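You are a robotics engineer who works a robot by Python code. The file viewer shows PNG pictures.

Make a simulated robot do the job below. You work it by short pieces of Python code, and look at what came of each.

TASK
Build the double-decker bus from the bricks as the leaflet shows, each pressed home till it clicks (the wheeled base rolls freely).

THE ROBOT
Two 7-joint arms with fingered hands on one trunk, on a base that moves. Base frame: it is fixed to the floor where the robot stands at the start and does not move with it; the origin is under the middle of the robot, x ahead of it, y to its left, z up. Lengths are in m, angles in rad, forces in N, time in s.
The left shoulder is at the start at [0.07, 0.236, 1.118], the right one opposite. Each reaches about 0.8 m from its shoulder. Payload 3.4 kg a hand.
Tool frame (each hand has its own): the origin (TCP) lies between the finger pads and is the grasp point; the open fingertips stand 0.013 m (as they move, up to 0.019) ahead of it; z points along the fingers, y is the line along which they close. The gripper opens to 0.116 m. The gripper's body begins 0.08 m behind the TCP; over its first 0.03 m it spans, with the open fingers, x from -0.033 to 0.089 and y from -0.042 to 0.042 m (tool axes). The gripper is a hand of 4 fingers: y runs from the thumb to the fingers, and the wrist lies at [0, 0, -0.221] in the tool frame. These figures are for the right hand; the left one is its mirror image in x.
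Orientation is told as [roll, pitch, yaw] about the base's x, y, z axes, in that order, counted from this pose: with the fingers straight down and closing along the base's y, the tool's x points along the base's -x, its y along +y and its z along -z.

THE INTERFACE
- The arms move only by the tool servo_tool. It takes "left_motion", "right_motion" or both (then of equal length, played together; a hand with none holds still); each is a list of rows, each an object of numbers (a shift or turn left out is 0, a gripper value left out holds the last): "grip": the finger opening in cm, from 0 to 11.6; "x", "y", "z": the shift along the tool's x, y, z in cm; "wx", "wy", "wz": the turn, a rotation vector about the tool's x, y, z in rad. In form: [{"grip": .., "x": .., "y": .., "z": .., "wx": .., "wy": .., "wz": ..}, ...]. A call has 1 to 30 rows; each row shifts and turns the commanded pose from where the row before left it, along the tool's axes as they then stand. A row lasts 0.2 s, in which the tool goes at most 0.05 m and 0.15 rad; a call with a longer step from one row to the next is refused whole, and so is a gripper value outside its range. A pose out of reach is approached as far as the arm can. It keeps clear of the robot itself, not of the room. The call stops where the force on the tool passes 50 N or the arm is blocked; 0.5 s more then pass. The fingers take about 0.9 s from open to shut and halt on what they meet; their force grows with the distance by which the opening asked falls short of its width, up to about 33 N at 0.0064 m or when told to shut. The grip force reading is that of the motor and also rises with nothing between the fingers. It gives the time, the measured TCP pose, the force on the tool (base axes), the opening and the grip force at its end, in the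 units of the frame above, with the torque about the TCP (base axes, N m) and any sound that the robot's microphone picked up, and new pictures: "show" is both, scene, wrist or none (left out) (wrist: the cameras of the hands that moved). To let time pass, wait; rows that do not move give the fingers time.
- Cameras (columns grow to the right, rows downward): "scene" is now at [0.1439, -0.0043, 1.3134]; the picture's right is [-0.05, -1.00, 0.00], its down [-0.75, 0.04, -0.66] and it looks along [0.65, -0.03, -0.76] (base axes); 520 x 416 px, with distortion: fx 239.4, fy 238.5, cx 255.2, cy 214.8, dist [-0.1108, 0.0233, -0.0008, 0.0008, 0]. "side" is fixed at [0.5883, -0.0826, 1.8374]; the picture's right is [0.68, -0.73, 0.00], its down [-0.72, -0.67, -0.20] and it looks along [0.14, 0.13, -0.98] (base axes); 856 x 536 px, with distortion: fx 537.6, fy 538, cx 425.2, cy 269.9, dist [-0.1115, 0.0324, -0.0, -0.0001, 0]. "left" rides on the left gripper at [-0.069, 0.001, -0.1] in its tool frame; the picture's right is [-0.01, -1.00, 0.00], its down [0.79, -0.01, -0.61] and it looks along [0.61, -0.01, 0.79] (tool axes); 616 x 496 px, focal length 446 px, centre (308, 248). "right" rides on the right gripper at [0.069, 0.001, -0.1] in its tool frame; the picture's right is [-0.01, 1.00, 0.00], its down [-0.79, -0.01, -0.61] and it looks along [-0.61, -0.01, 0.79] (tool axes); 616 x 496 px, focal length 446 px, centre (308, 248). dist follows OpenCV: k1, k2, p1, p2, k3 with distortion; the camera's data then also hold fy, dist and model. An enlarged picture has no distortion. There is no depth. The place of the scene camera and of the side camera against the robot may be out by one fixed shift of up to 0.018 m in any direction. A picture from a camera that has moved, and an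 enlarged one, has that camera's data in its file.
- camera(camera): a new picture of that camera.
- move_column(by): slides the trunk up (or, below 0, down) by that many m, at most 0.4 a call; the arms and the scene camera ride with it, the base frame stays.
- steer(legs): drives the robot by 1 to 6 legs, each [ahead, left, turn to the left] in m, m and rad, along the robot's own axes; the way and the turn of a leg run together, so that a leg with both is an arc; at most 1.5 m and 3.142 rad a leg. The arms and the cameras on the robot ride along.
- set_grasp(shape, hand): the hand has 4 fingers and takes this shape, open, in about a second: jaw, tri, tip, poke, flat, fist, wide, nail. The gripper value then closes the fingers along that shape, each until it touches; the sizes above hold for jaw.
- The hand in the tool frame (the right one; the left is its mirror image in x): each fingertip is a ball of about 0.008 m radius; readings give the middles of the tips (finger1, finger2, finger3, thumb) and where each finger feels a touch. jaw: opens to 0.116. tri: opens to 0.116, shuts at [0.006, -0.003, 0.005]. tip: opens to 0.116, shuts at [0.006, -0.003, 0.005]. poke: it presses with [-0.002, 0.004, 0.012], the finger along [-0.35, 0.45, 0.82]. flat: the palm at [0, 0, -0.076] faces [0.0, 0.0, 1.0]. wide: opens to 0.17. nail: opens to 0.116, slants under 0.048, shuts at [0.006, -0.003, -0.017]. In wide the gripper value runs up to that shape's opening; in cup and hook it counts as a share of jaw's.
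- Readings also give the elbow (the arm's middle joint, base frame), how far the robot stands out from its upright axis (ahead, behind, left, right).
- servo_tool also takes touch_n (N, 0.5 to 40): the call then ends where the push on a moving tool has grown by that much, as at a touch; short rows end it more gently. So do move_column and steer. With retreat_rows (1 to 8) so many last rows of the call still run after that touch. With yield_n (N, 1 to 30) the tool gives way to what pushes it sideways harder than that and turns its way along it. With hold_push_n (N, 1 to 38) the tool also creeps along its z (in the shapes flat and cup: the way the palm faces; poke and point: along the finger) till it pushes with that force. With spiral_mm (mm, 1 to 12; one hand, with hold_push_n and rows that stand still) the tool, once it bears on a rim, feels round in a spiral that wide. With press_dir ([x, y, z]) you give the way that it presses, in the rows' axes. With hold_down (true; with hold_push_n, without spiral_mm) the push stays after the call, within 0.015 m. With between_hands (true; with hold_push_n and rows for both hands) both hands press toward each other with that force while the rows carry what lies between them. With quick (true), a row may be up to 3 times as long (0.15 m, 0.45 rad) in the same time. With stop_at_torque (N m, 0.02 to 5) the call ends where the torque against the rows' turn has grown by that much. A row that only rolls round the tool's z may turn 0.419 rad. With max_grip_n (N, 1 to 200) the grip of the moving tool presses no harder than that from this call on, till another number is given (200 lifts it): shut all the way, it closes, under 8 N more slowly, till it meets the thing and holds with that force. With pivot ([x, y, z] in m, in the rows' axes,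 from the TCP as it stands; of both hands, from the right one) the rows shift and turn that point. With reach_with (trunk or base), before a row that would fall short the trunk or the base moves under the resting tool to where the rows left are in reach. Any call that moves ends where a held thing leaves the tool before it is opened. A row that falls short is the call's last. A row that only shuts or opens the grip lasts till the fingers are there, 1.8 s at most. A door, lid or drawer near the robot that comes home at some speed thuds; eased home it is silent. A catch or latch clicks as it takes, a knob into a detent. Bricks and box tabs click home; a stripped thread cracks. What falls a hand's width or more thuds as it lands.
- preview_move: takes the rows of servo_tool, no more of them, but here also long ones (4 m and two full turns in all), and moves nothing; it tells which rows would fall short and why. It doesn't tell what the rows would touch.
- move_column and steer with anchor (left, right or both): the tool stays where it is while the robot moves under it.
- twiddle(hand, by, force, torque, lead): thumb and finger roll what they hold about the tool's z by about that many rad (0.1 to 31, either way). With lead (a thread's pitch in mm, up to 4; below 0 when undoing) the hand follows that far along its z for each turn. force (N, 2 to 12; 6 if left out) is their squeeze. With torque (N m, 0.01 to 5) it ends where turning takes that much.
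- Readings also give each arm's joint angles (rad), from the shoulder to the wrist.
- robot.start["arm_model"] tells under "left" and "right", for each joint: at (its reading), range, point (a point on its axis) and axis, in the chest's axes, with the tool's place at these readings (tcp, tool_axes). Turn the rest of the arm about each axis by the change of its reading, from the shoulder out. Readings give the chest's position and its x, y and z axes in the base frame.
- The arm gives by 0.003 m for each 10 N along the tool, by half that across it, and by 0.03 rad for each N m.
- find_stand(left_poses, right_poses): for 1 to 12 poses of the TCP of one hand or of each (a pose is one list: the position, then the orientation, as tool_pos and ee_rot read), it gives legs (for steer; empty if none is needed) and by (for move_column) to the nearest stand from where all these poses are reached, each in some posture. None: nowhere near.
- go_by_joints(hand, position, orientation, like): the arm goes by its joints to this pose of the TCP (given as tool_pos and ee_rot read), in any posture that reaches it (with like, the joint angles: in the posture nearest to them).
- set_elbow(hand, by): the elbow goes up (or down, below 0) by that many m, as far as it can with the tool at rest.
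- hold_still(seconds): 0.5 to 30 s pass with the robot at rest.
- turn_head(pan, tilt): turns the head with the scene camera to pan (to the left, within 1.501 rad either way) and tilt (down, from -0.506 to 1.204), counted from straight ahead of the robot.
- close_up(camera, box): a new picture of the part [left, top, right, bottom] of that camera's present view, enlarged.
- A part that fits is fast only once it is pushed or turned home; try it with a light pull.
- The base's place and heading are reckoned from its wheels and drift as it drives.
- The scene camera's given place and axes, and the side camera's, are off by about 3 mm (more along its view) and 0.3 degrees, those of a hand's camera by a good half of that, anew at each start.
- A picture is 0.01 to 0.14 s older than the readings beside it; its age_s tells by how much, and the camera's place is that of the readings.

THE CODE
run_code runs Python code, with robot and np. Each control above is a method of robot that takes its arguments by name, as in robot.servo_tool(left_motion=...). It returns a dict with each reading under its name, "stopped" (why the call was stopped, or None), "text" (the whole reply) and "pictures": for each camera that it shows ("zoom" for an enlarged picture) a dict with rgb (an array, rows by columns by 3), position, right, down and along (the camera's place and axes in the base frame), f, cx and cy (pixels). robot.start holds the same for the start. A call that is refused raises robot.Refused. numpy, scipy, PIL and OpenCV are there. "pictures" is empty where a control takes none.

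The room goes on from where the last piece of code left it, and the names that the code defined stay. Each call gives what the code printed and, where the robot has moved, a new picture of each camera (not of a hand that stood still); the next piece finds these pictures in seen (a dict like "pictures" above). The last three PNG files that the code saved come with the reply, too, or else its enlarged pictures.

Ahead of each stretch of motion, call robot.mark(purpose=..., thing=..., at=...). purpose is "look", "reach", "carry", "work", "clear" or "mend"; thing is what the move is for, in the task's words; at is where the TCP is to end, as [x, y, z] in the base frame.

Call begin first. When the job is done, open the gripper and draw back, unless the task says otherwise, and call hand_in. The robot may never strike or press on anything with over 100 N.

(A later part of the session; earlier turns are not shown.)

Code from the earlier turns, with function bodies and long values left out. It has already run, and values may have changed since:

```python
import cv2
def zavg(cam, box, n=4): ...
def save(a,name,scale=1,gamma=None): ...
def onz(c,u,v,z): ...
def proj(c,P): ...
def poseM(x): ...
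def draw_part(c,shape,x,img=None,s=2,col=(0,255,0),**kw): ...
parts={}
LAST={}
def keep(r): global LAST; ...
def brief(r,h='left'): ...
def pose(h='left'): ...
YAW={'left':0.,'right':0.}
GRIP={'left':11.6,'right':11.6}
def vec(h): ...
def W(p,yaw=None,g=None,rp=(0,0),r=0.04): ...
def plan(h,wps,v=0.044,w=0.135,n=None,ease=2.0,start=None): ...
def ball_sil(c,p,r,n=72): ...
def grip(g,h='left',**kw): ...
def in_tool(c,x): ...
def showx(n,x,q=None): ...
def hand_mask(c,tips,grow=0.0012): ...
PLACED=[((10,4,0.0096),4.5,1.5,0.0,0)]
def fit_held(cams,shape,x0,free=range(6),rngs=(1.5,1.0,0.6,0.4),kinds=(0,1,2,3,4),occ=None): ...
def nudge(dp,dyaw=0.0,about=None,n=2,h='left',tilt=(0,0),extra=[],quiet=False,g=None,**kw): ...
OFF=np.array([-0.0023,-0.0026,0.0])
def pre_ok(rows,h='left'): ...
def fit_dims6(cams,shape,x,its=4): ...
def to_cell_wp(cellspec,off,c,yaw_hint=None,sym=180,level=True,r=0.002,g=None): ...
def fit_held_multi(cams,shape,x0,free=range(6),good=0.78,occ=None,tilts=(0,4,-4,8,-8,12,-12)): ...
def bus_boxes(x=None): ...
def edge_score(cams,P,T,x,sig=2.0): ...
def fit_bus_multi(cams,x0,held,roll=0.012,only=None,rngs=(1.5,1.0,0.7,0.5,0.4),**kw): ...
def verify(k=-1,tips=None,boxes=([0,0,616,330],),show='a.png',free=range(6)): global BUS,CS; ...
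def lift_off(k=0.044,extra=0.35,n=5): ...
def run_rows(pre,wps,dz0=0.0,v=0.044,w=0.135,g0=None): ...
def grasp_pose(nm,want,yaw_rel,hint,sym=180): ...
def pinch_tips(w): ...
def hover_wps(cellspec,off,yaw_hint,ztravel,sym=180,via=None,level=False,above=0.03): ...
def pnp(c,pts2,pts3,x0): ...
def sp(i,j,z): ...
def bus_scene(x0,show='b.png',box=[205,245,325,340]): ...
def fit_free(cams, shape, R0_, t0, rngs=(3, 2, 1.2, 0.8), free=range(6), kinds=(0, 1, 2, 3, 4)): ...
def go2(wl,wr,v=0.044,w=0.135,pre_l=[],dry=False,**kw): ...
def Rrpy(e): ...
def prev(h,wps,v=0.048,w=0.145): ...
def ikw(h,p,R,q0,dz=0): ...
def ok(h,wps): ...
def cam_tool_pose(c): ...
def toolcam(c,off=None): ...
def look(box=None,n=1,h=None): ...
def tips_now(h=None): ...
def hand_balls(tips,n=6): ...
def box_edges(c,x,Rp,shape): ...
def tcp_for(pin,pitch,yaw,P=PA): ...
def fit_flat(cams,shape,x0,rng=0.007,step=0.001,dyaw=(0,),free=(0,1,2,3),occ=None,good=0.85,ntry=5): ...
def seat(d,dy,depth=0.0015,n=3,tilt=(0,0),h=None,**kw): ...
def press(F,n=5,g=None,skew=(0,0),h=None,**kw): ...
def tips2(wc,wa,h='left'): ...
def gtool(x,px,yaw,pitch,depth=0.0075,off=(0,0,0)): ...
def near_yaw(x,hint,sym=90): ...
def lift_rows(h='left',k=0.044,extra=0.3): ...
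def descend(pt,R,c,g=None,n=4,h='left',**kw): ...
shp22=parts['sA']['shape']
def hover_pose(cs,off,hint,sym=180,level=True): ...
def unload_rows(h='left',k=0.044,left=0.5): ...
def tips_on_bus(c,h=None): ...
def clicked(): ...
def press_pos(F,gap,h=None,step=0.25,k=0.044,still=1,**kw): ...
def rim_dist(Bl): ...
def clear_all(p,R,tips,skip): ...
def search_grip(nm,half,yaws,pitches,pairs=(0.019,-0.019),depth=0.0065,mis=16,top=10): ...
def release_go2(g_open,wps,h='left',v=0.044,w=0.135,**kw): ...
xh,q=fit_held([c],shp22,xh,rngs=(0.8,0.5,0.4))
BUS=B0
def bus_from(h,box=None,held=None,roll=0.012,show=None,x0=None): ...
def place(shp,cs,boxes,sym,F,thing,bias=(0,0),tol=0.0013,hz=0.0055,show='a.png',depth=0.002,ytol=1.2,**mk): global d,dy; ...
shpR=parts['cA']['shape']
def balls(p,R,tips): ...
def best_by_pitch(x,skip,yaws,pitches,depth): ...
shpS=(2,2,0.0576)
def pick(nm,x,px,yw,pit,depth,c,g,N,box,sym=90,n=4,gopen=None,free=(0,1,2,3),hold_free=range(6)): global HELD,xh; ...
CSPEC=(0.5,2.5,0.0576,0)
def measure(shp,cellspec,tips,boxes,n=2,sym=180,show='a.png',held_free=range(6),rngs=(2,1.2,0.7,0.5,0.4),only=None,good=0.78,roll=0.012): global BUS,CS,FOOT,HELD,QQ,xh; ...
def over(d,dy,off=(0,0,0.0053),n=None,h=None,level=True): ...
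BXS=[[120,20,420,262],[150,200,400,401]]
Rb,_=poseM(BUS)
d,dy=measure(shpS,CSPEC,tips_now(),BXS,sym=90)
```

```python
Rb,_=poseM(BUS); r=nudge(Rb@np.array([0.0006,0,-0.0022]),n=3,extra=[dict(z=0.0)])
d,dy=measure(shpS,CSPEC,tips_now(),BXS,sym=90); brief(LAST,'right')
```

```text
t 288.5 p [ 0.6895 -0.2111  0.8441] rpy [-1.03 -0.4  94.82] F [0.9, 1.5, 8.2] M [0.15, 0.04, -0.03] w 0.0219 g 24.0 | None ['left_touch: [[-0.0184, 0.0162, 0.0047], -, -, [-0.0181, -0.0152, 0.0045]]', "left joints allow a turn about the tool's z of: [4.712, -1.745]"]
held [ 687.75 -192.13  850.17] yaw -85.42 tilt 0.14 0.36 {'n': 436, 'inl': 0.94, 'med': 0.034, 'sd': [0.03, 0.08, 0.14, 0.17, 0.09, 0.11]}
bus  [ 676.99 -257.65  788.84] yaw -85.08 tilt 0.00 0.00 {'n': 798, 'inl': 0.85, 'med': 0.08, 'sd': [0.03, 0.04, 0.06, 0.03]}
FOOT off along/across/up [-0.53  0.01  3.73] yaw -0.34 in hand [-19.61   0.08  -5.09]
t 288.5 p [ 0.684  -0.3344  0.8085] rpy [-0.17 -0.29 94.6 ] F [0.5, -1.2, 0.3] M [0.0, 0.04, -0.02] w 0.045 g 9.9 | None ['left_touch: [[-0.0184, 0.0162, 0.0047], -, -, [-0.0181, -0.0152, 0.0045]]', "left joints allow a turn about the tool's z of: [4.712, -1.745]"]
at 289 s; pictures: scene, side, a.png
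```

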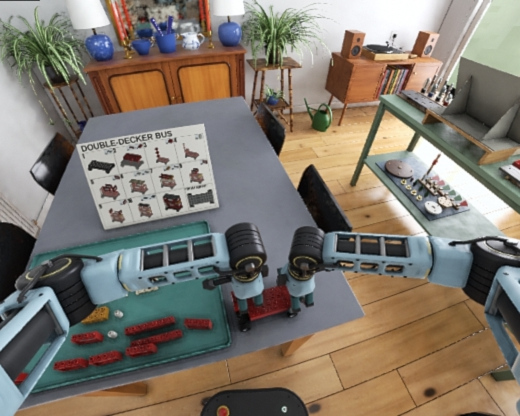

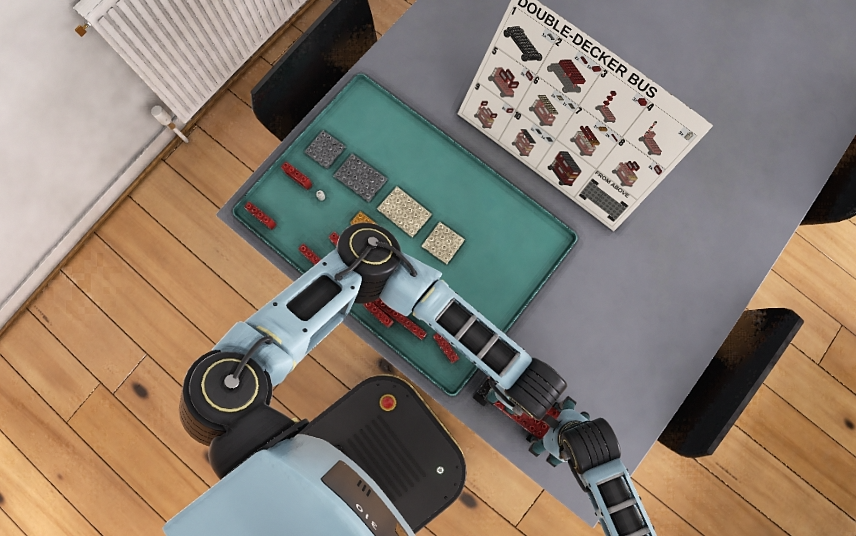

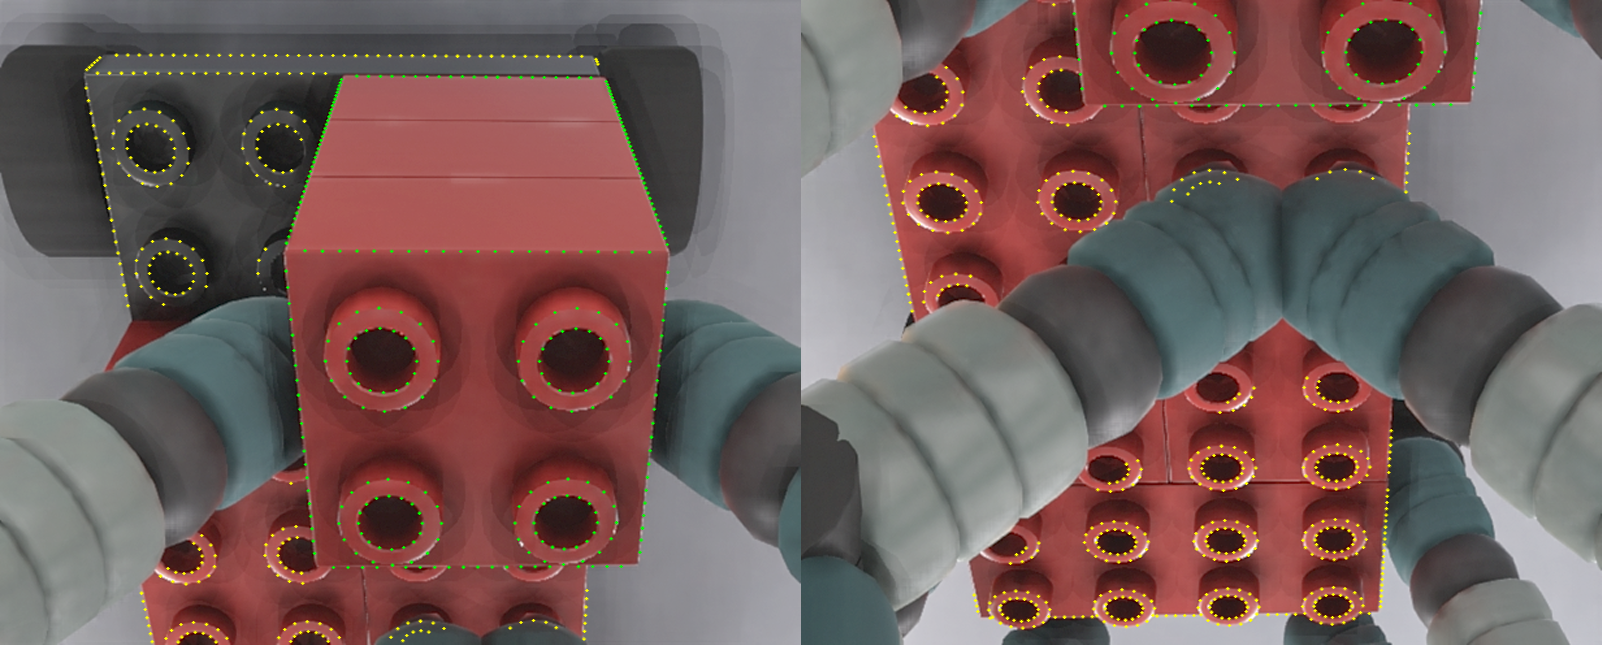

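```python
ck=press_pos(13,0.0005,step=0.1); print(ck)
d,dy=measure(shpS,CSPEC,tips_now(),BXS,sym=90)
z=zavg('scene',[220,290,280,338],4); save(z,'b.png',1.4,0.6)
```

```text
t 292.5 p [ 0.6892 -0.2123  0.8422] rpy [-1.15 -0.52 94.82] F [0.1, -0.3, 9.8] M [0.18, 0.02, 0.01] w 0.022 g 23.9 | None ['left_touch: [[-0.0185, 0.0161, 0.0038], -, -, [-0.0184, -0.0151, 0.004]]', "left joints allow a turn about the tool's z of: [4.712, -1.745]"]
False
held [ 687.78 -193.16  847.62] yaw -85.23 tilt 1.37 -0.09 {'n': 438, 'inl': 0.97, 'med': 0.036, 'sd': [0.03, 0.09, 0.15, 0.18, 0.1, 0.11]}
bus  [ 677.39 -256.74  788.17] yaw -85.20 tilt 0.00 0.00 {'n': 797, 'inl': 0.85, 'med': 0.074, 'sd': [0.03, 0.04, 0.05, 0.03]}
FOOT off along/across/up [ 0.15 -0.11  1.86] yaw -0.03 in hand [-19.21   0.36  -5.42]
at 295 s; pictures: scene, side, a.png, b.png
```

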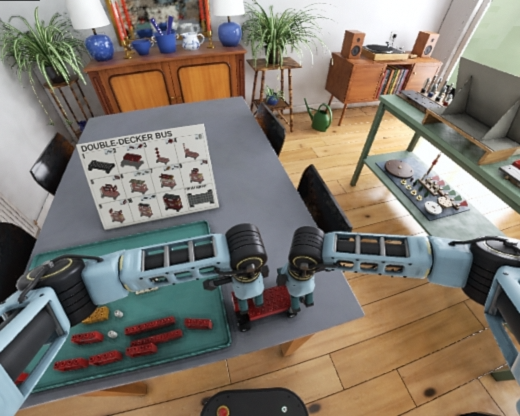

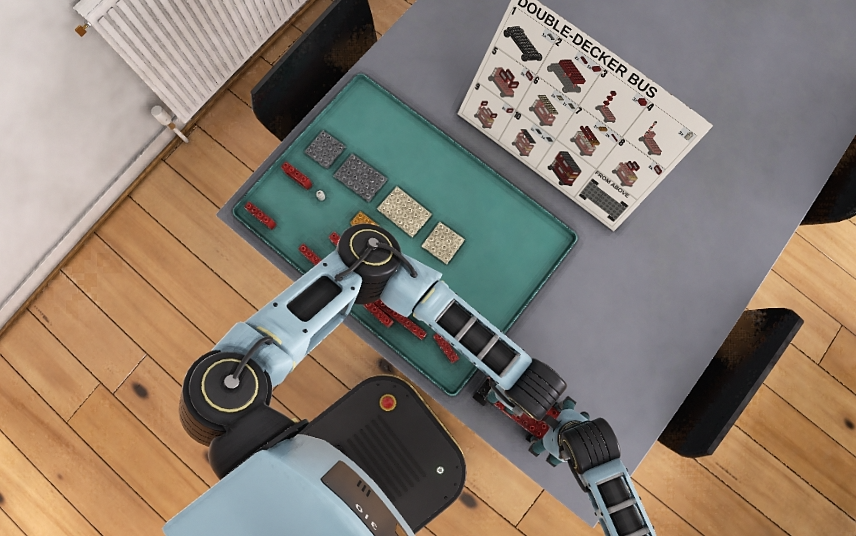

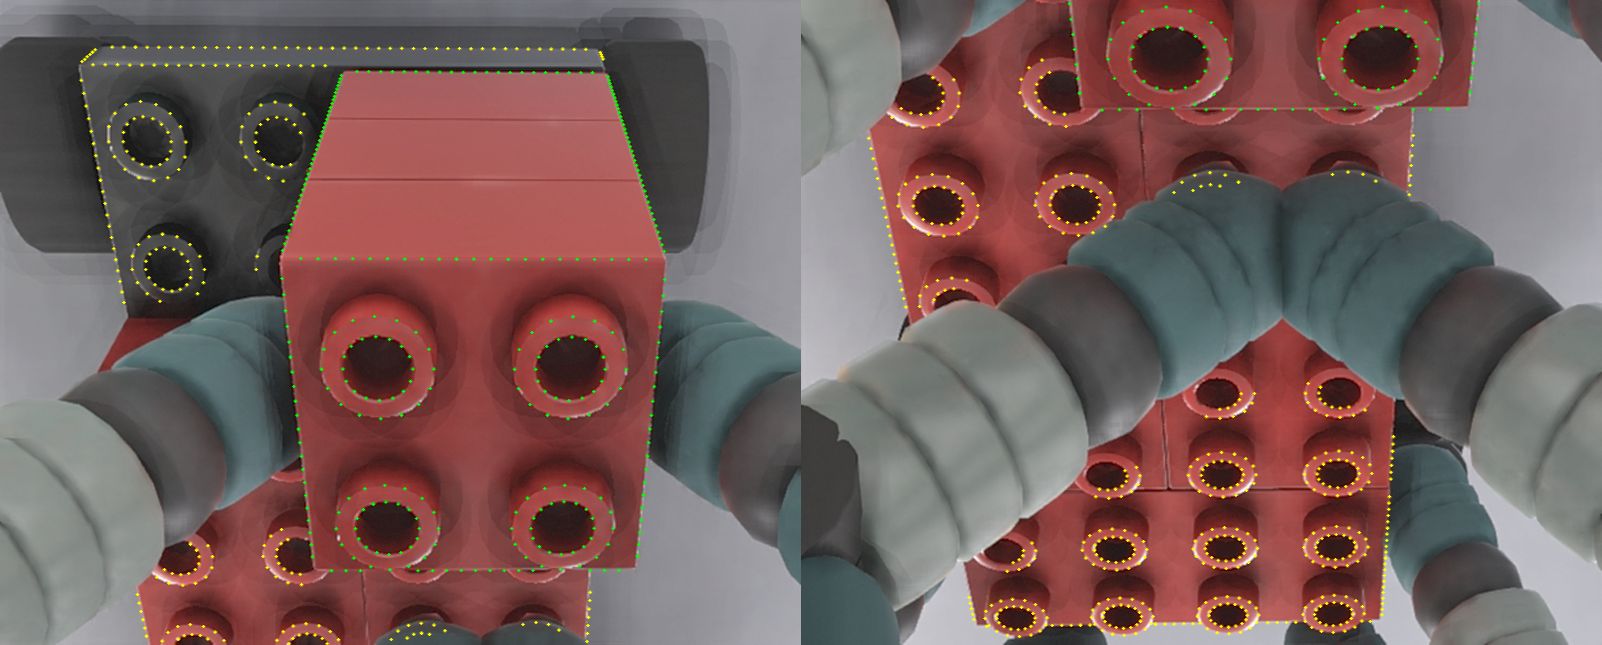

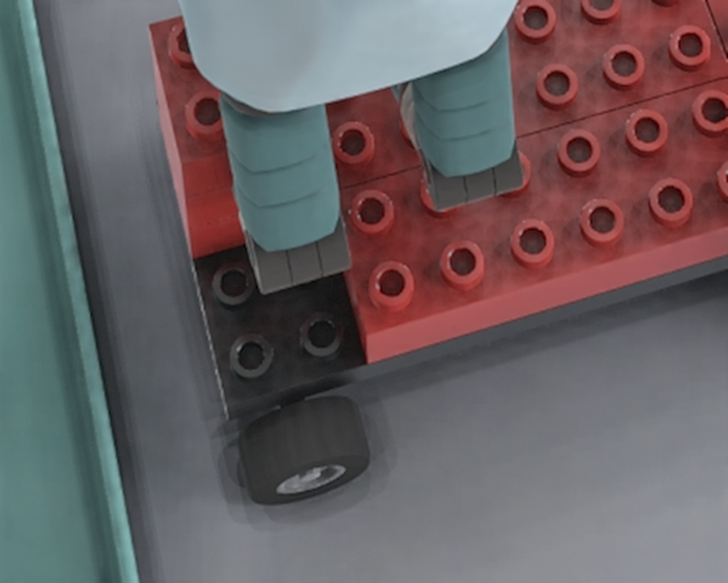

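```python
Rb,_=poseM(BUS); r=nudge(Rb@np.array([-0.0012,0,-0.005]),n=4,extra=[dict(z=0.0)]); ck=clicked(); print(ck)
d,dy=measure(shpS,CSPEC,tips_now(),BXS,sym=90)
```

```text
t 299.1 p [ 0.6908 -0.21    0.839 ] rpy [-1.15 -0.57 94.82] F [2.3, -0.9, 15.6] M [0.28, 0.03, -0.04] w 0.0224 g 24.5 | None ['left_touch: [[-0.0191, 0.0156, 0.0041], -, -, [-0.018, -0.0152, 0.0045]]', "left joints allow a turn about the tool's z of: [4.712, -1.92]", 'heard: click']
True
held [ 689.36 -191.63  845.52] yaw -85.25 tilt 0.01 0.29 {'n': 424, 'inl': 0.94, 'med': 0.034, 'sd': [0.03, 0.08, 0.15, 0.18, 0.17, 0.11]}
bus  [ 678.45 -256.56  788.27] yaw -85.26 tilt 0.00 0.00 {'n': 739, 'inl': 0.88, 'med': 0.07, 'sd': [0.03, 0.05, 0.06, 0.03]}
FOOT off along/across/up [ 0.16 -0.06 -0.35] yaw 0.02 in hand [-19.63   0.11  -6.07]
at 300 s; pictures: scene, left, side, a.png
```

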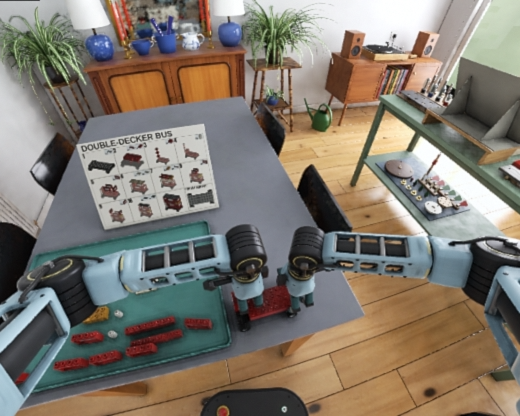

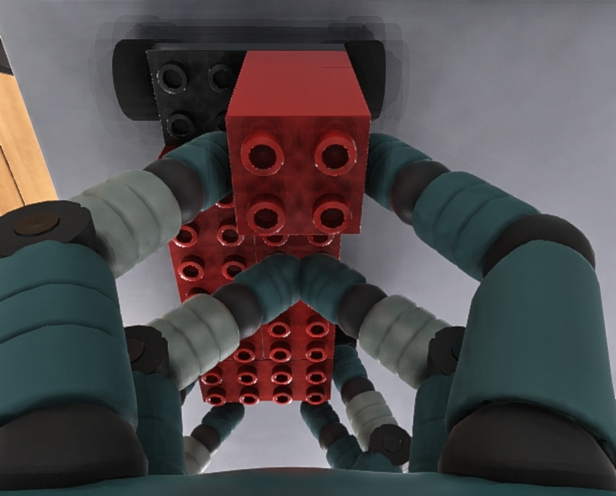

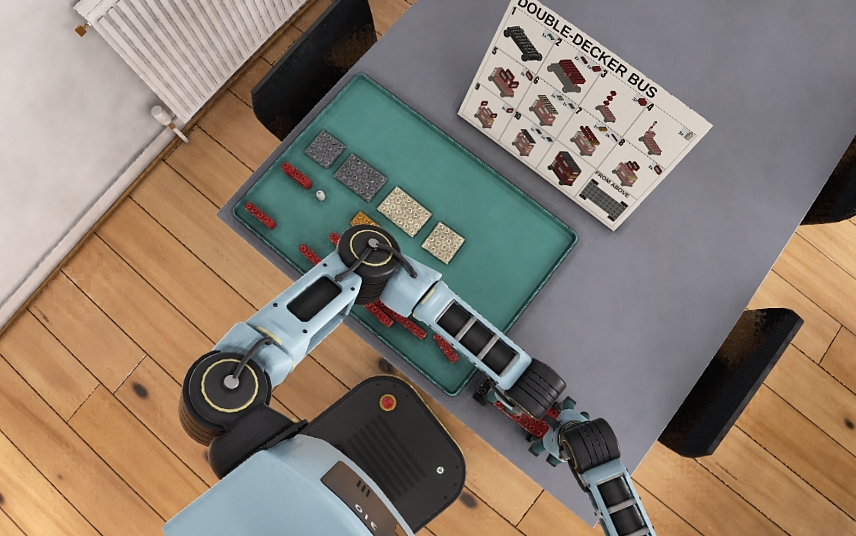

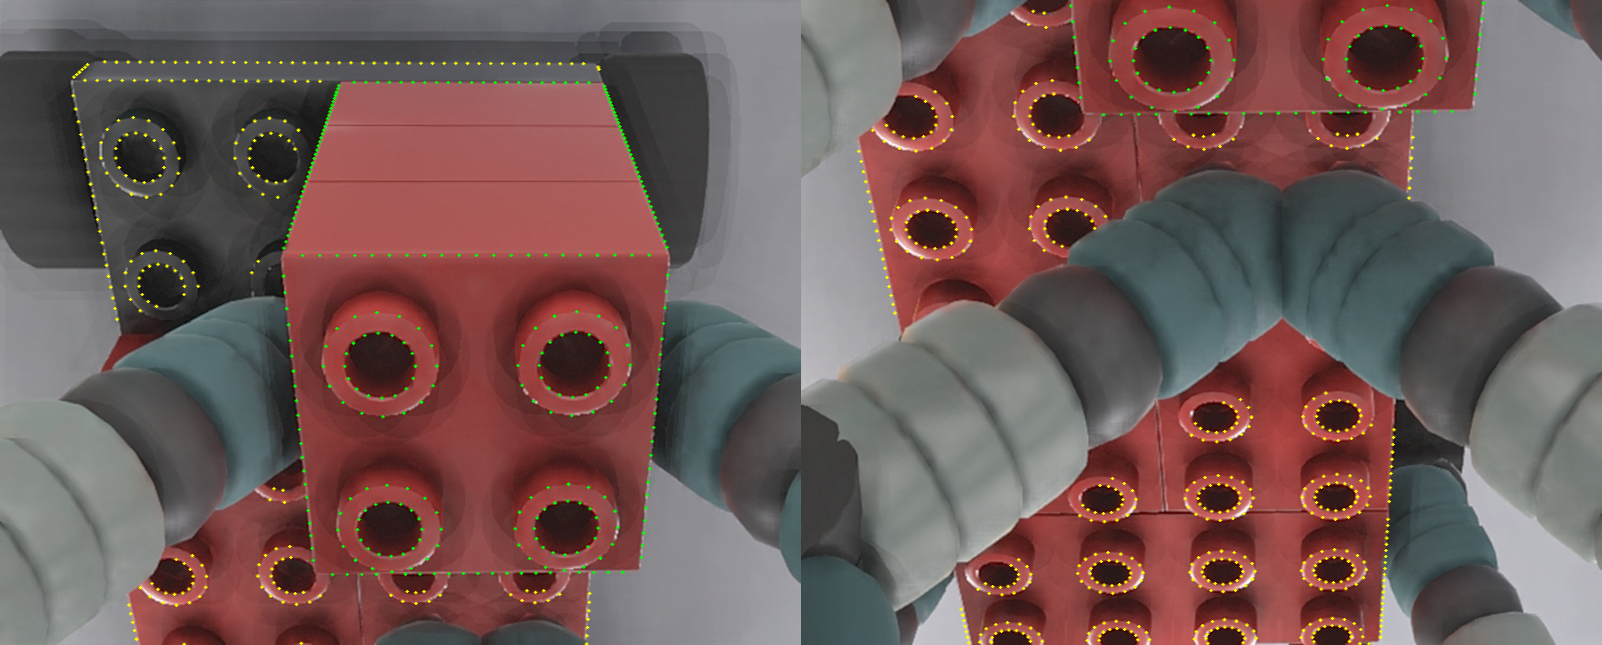

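```python
PLACED+= [(shp22,0.5,2.5,0.0192*k,0) for k in (1,2,3)]
def let_go(g,h='left'):
    t0=LAST['time']; rows=unload_rows(h)+[dict(grip=float(g))]
    r=keep(robot.servo_tool(**{h+'_motion':rows})); GRIP[h]=g; brief(r,h); print('   rows',len(rows),'tips',tips_now(h),'touch',r.get(h+'_touch'))
    return r
robot.mark(purpose='clear',thing='stack of red 2x2 bricks',at=list(map(float,pose('left')[0]+[0,0,0.035])))
c0=robot.camera(camera='left'); print(c0.get('time'))
r=let_go(4.4)
c=look(None,1); save(c,'a.png',1.2)
```

```text
None
t 301.7 p [ 0.69   -0.2105  0.8402] rpy [-1.09 -0.29 94.77] F [0.4, -0.4, -0.3] M [-0.01, 0.01, 0.01] w 0.0446 g 0.0 | None ['left_mean force: [0.19, -0.39, 0.46]', "left joints allow a turn about the tool's z of: [4.712, -1.92]"]
   rows 4 tips [[-0.0181, 0.03, 0.0047], [0.0182, 0.0282, 0.0036], [0.019, -0.0286, 0.0038], [-0.0174, -0.0315, 0.0043]] touch None
at 302 s; pictures: scene, left, side, a.png
```

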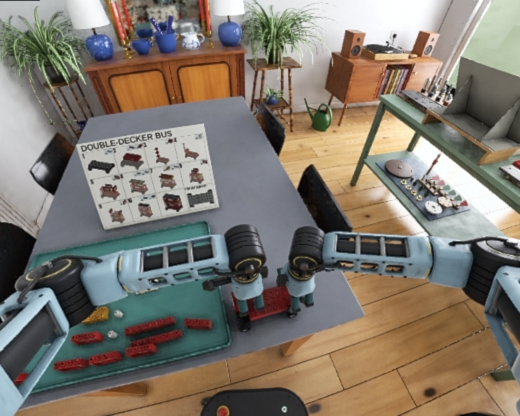

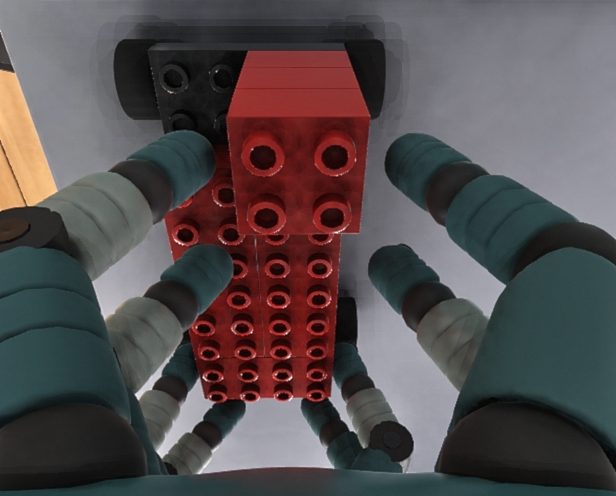

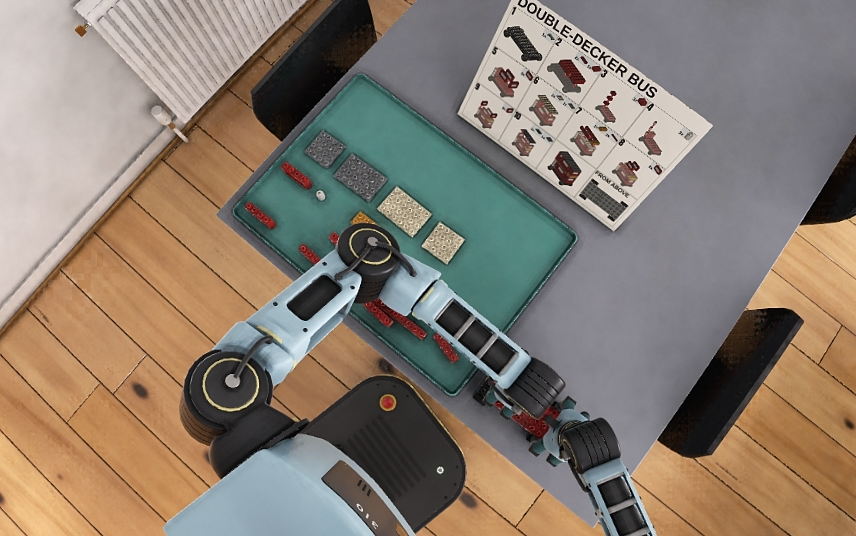

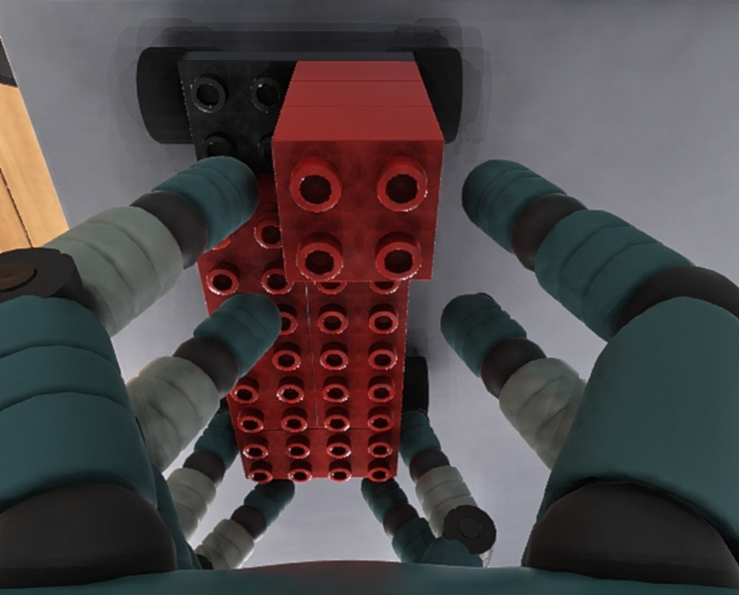

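```python
def away(wps,rise,h='left',v=0.044,w=0.135):
    p,R=pose(h); u=R.T@[0,0,1.]*rise*100
    pre=[dict(zip('xyz',map(float,u*f))) for f in (0.2,0.3,0.3,0.2)]
    st=vec(h); st[2]+=rise; rows,X=plan(h,wps,v,w,start=st); pre_ok(pre+rows,h)
    assert len(pre+rows)<=30
    r=keep(robot.servo_tool(**{h+'_motion':pre+rows})); YAW[h]=np.degrees(X[-1,5]);GRIP[h]=X[-1,6]; err=np.array(r[h+'_tool_pos'])-X[-1,:3]
    brief(r,h); print('   err mm',(err*1000).round(2),'rows',len(pre+rows))
    if np.linalg.norm(err)>0.014: raise RuntimeError('fell short')
    return r
x=parts['cB']['x']; pg,Rg=gtool(x,-0.019,102,0,0.006); p0,_=pose('left')
wps=[W(p0+[0,0.03,0.05],95,4.2,r=0.03),W(pg+[0,-0.02,0.085],102,2.6,r=0.04),W(pg+[0,0,0.036],102,2.4)]
robot.mark(purpose='reach',thing='first white round brick',at=list(map(float,pg)))
r=away(wps,0.038)
c=look([140,0,470,265],2); c['mask']=hand_mask(c,tips_now())
xb,q=fit_flat([c],shpR,x,rng=0.005,free=(0,1,2)); showx('cB',xb,q)
```

```text
t 306.3 p [0.7297 0.1203 0.8145] rpy [  0.17   0.23 102.22] F [0.9, 0.2, -0.4] M [0.03, -0.03, -0.03] w 0.0239 g 0.0 | None ["left joints allow a turn about the tool's z of: [4.014, -1.92]"]
   err mm [-0.24 -0.14 -0.7 ] rows 15
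cB [725.65 139.46 779.96] yaw 0.00 tilt 0.00 0.00 {'n': 142, 'inl': 0.96, 'med': 0.05, 'sd': [0.07, 0.28, 0.72]}
at 307 s; pictures: scene, left, side, 727_zoom.png, 728_zoom.png
```

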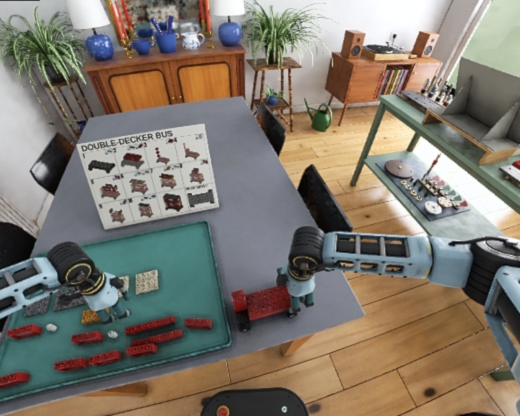

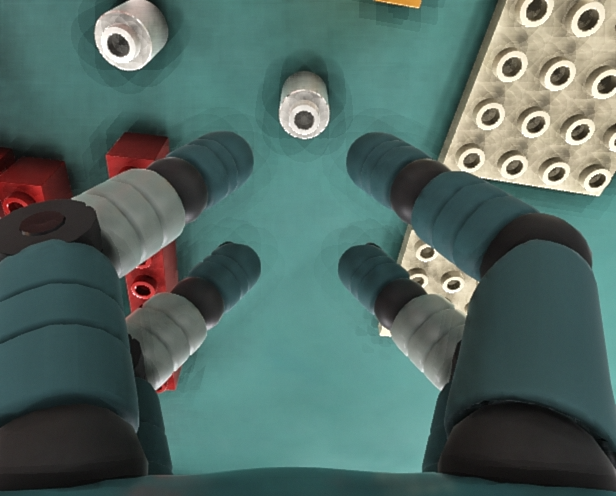

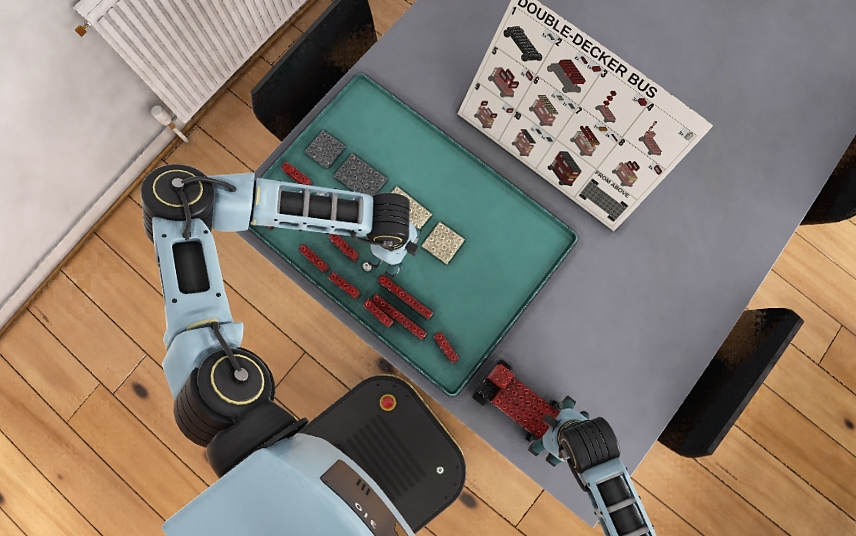

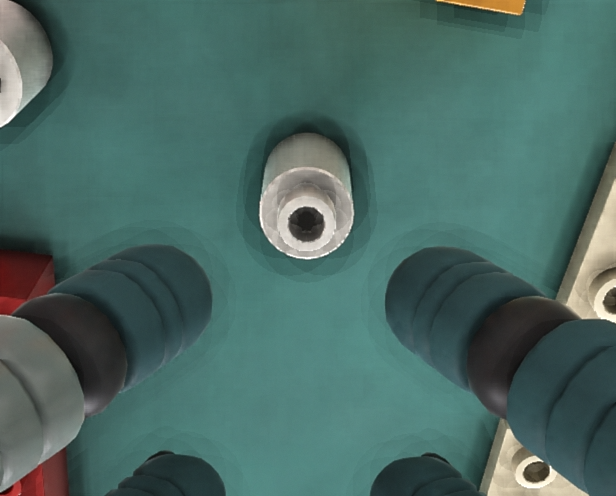

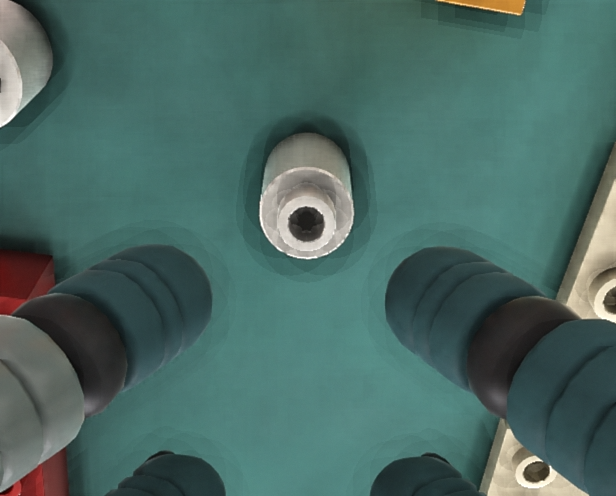

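```python
BOXR=[220,70,390,207]
pick('cB',xb,-0.0187,102,0,0.005,c,0.0,10,BOXR,n=5,hold_free=(0,1,2,4,5))
```

```text
move [  0.5   1.6 -34.6] [ 0.2  -0.03 -0.08]
t 310.1 p [0.7308 0.1227 0.7788] rpy [  0.17   0.23 102.22] F [0.9, 0.1, 1.1] M [0.03, -0.01, -0.05] w 0.0239 g 0.2 | None ["left joints allow a turn about the tool's z of: [4.014, -1.92]"]
cB [726.73 140.14 780.24] yaw 0.00 tilt 0.00 0.00 {'n': 142, 'inl': 0.99, 'med': 0.065, 'sd': [0.08, 0.33, 0.58]}
left to go [ 0.06 -0.75  0.72]
t 312.3 p [0.7303 0.1229 0.7783] rpy [  0.17   0.23 102.22] F [-0.4, -0.4, 0.1] M [0.0, 0.0, 0.0] w 0.0003 g 10.1 | None ['left_mean force: [0.23, -0.05, 1.24]', "left joints allow a turn about the tool's z of: [4.014, -1.92]"]
[[-0.0196, 0.0047, 0.0035], [0.0191, 0.0011, 0.0028], [0.019, -0.0047, 0.0028], [-0.0179, -0.0031, 0.0033]]
Traceback (most recent call last):
  File "code44", line 11, in fit_held_multi
    x_,q=fit_held(cams,shape,np.r_[t,yaw+rv[2],rv[0],rv[1]],free=free,rngs=(2,1.3,0.8,0.5,0.4),occ=occ)
         ~~~~~~~~^^^^^^^^^^^^^^^^^^^^^^^^^^^^^^^^^^^^^^^^^^^^^^^^^^^^^^^^^^^^^^^^^^^^^^^^^^^^^^^^^^^^^^
  File "code26", line 66, in fit_held
    return fit_edges(cams,ef,x0,free,rngs,kinds)
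  File "code26", line 52, in fit_edges
    r=least_squares(res,x[free],loss='cauchy',f_scale=max(rg*0.3,0.08),x_scale=[0.001 if f<3 else 0.03 for f in free])
  File "code26", line 51, in res
    return np.concatenate(o)
           ~~~~~~~~~~~~~~^^^
ValueError: need at least one array to concatenate
at 312 s; pictures: scene, left, side, 732_zoom.png, 734_zoom.png, 735_zoom.png
```

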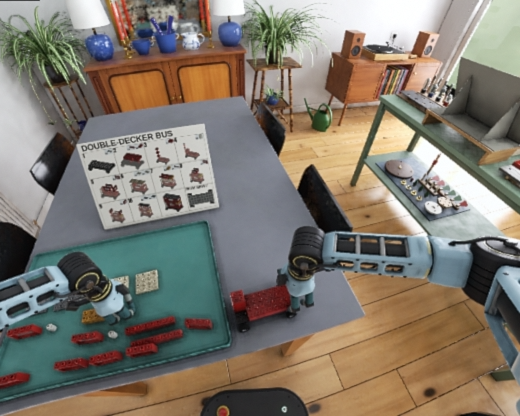

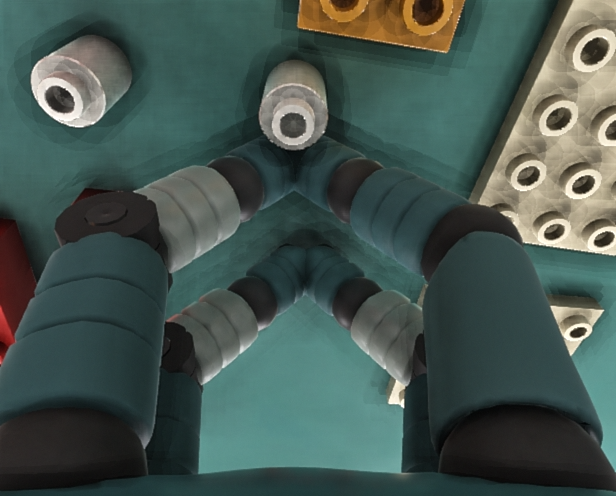

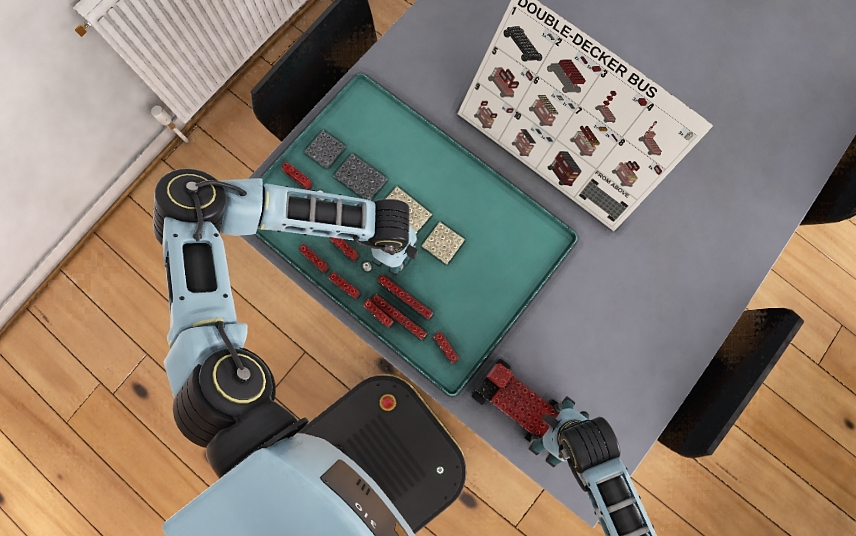

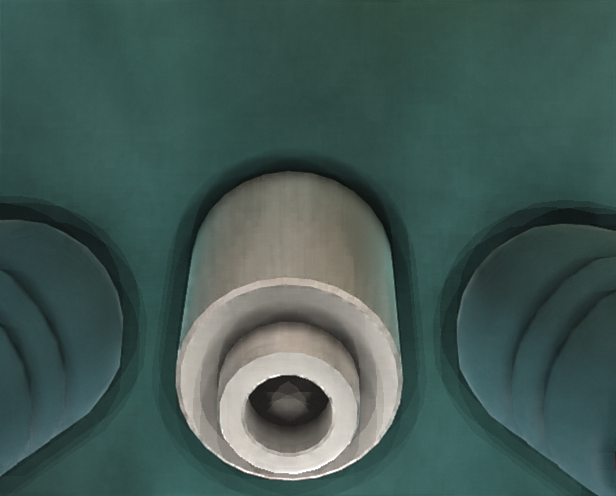

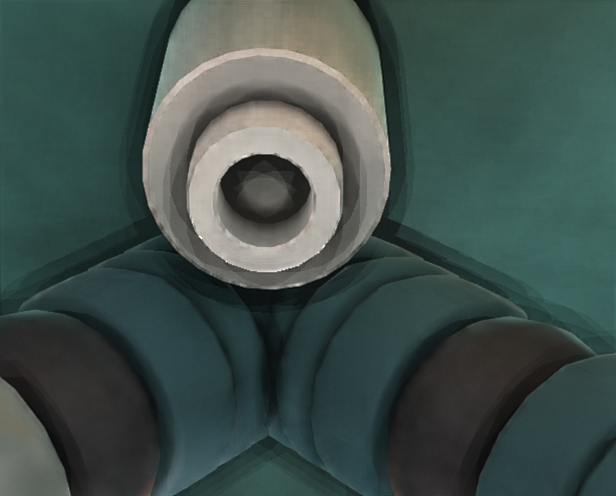

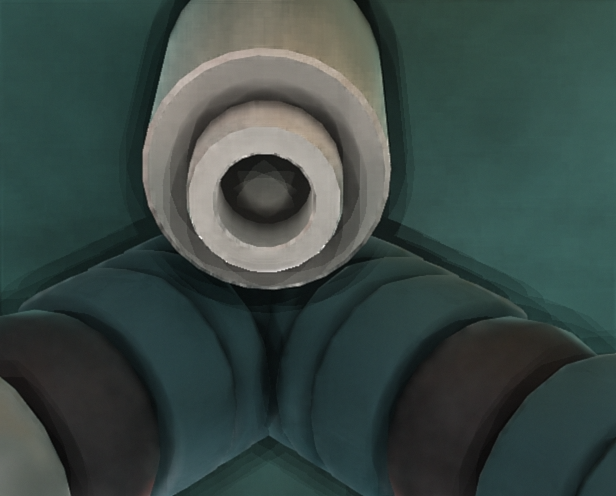

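```python
c=look([200,30,400,191],2); c['mask']=np.zeros(c['rgb'].shape[:2],bool)
x0=np.r_[onz(c,*(proj(c,[onz(seen['left'],293,124,0.7843)])[0]),0.7843)[:2],0.7802,0,0,0]
xb,q=fit_flat([c],shpR,x0,rng=0.004,free=(0,1,2)); showx('cB',xb,q); print(in_tool(c,xb)[0]*1000)
xb,q=fit_held([c],shpR,np.r_[xb[:2],0.7802,0,0,0],free=(0,1),rngs=(1,0.6,0.4)); showx('cB',xb,q)
pg,Rg=gtool(xb,-0.0187,102.2,0,0.0065); pc,Rc=cam_tool_pose(c); v=Rc.T@(pg-pc)*100; print(v)
robot.mark(purpose='mend',thing='first white round brick slipped: grip it again',at=list(map(float,pg)))
r=grip(2.3)
r=keep(robot.servo_tool(left_motion=[dict(x=float(v[0]*f),y=float(v[1]*f),z=float(v[2]*f)) for f in (0.3,0.4,0.3)])); brief(r)
def round_state(x0,name='a.png',box=[200,70,410,239],free=(0,1,2)):
    c=look(box,2); c['mask']=hand_mask(c,tips_now(),0.0)
    x,q=fit_flat([c],shpR,x0,rng=0.002,free=free); showx('round',x,q); print('   in tool',(in_tool(c,x)[0]*1000).round(2),'tips',(np.array(tips_now())[[0,3]]*1000).tolist())
    im=draw_part(c,shpR,x,s=1.2); tc=toolcam(c,OFF)
    for t in np.array(tips_now())[[0,3]]:
        for u,v in (proj(tc,ball_sil(tc,t,0.008,40))+.5)*1.2-.5: cv2.circle(im,(int(u),int(v)),1,(255,255,0),-1)
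    save(im,name); return x,c
xb,c=round_state(xb)
```

```text
cB [721.95 154.98 780.26] yaw 0.00 tilt 0.00 0.00 {'n': 141, 'inl': 0.99, 'med': 0.05, 'sd': [0.05, 0.2, 0.5]}
[-33.03519237   1.36067846  -1.33701914]
cB [721.95 154.96 780.2 ] yaw 0.00 tilt 0.00 0.00 {'n': 141, 'inl': 0.99, 'med': 0.053, 'sd': [0.05, 0.06]}
[-1.43187071  0.13476653  0.0278864 ]
t 313.7 p [0.7302 0.1228 0.7797] rpy [  0.17   0.23 102.22] F [-1.2, -0.1, 1.9] M [0.05, 0.04, 0.04] w 0.0228 g 0.1 | None ['left_mean force: [-0.05, -0.05, 0.5]', "left joints allow a turn about the tool's z of: [4.014, -1.92]"]
   tips [[-0.0193, 0.0183, 0.0047], [0.0187, 0.0195, 0.004], [0.0181, -0.0193, 0.0039], [-0.0174, -0.0183, 0.0052]]
t 315.0 p [0.7257 0.1355 0.779 ] rpy [  0.17   0.23 102.22] F [0.0, 0.3, 0.6] M [0.02, -0.01, 0.0] w 0.0229 g 0.1 | None ["left joints allow a turn about the tool's z of: [4.014, -1.92]"]
round [721.98 152.86 780.22] yaw 0.00 tilt 0.00 0.00 {'n': 142, 'inl': 0.99, 'med': 0.048, 'sd': [0.07, 0.29, 0.54]}
   in tool [-19.01  -0.29  -1.01] tips [[-19.3, 18.3, 4.7], [-17.4, -18.3, 5.2]]
at 315 s; pictures: scene, left, side, a.png
```

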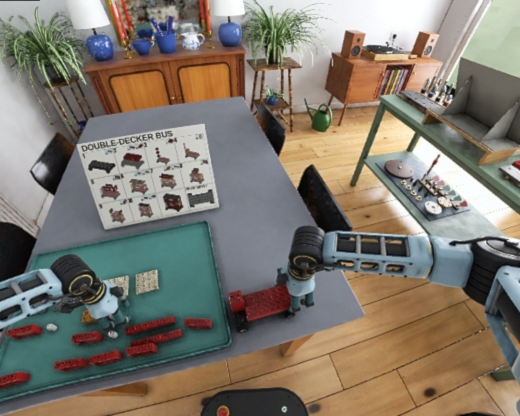

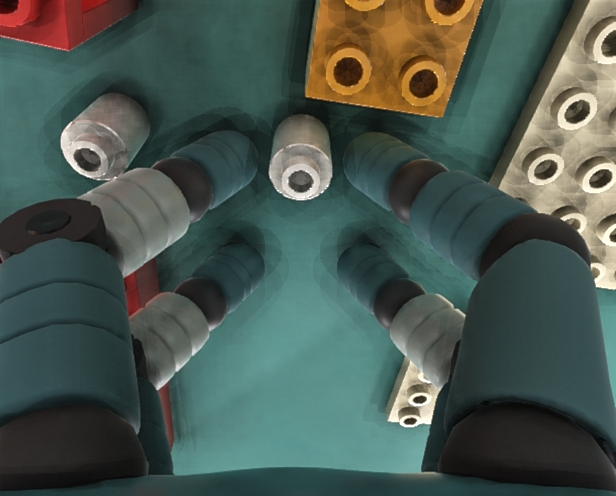

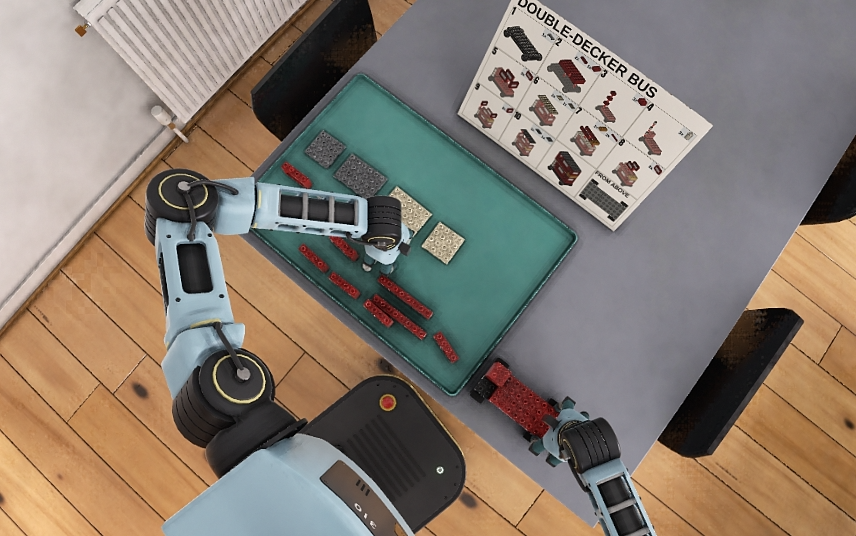

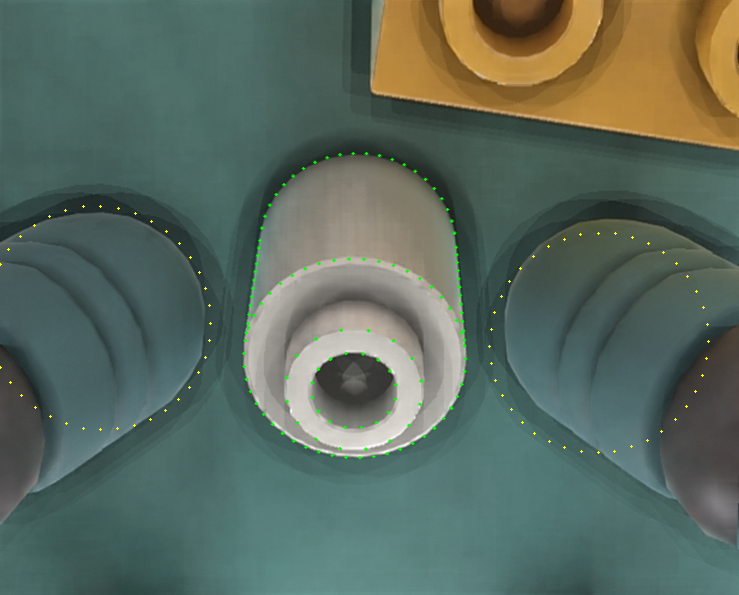

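```python
r=keep(robot.servo_tool(left_motion=[dict(grip=2.0),dict(grip=1.65),dict(grip=1.3)],max_grip_n=4)); GRIP['left']=1.3; brief(r)
xb,c=round_state(xb,'a.png')
if abs(in_tool(c,xb)[0][0]+0.019)<0.001:
    r=grip(0.9); xb,c=round_state(xb,'b.png')
```

```text
t 318.7 p [0.7255 0.1372 0.7779] rpy [  0.17   0.23 102.22] F [0.2, 0.8, -0.5] M [0.01, 0.02, 0.02] w 0.0133 g 4.2 | None ['left_mean force: [0.09, -0.03, 1.38]', "left joints allow a turn about the tool's z of: [4.014, -1.92]"]
round [721.   153.74 781.14] yaw 0.00 tilt 0.00 0.00 {'n': 63, 'inl': 0.52, 'med': 0.079, 'sd': [0.21, 0.73, 1.57]}
   in tool [-17.94   1.06  -3.09] tips [[-19.2, 12.200000000000001, 4.2], [-17.5, -14.1, 4.2]]
at 319 s; pictures: scene, left, side, a.png
```

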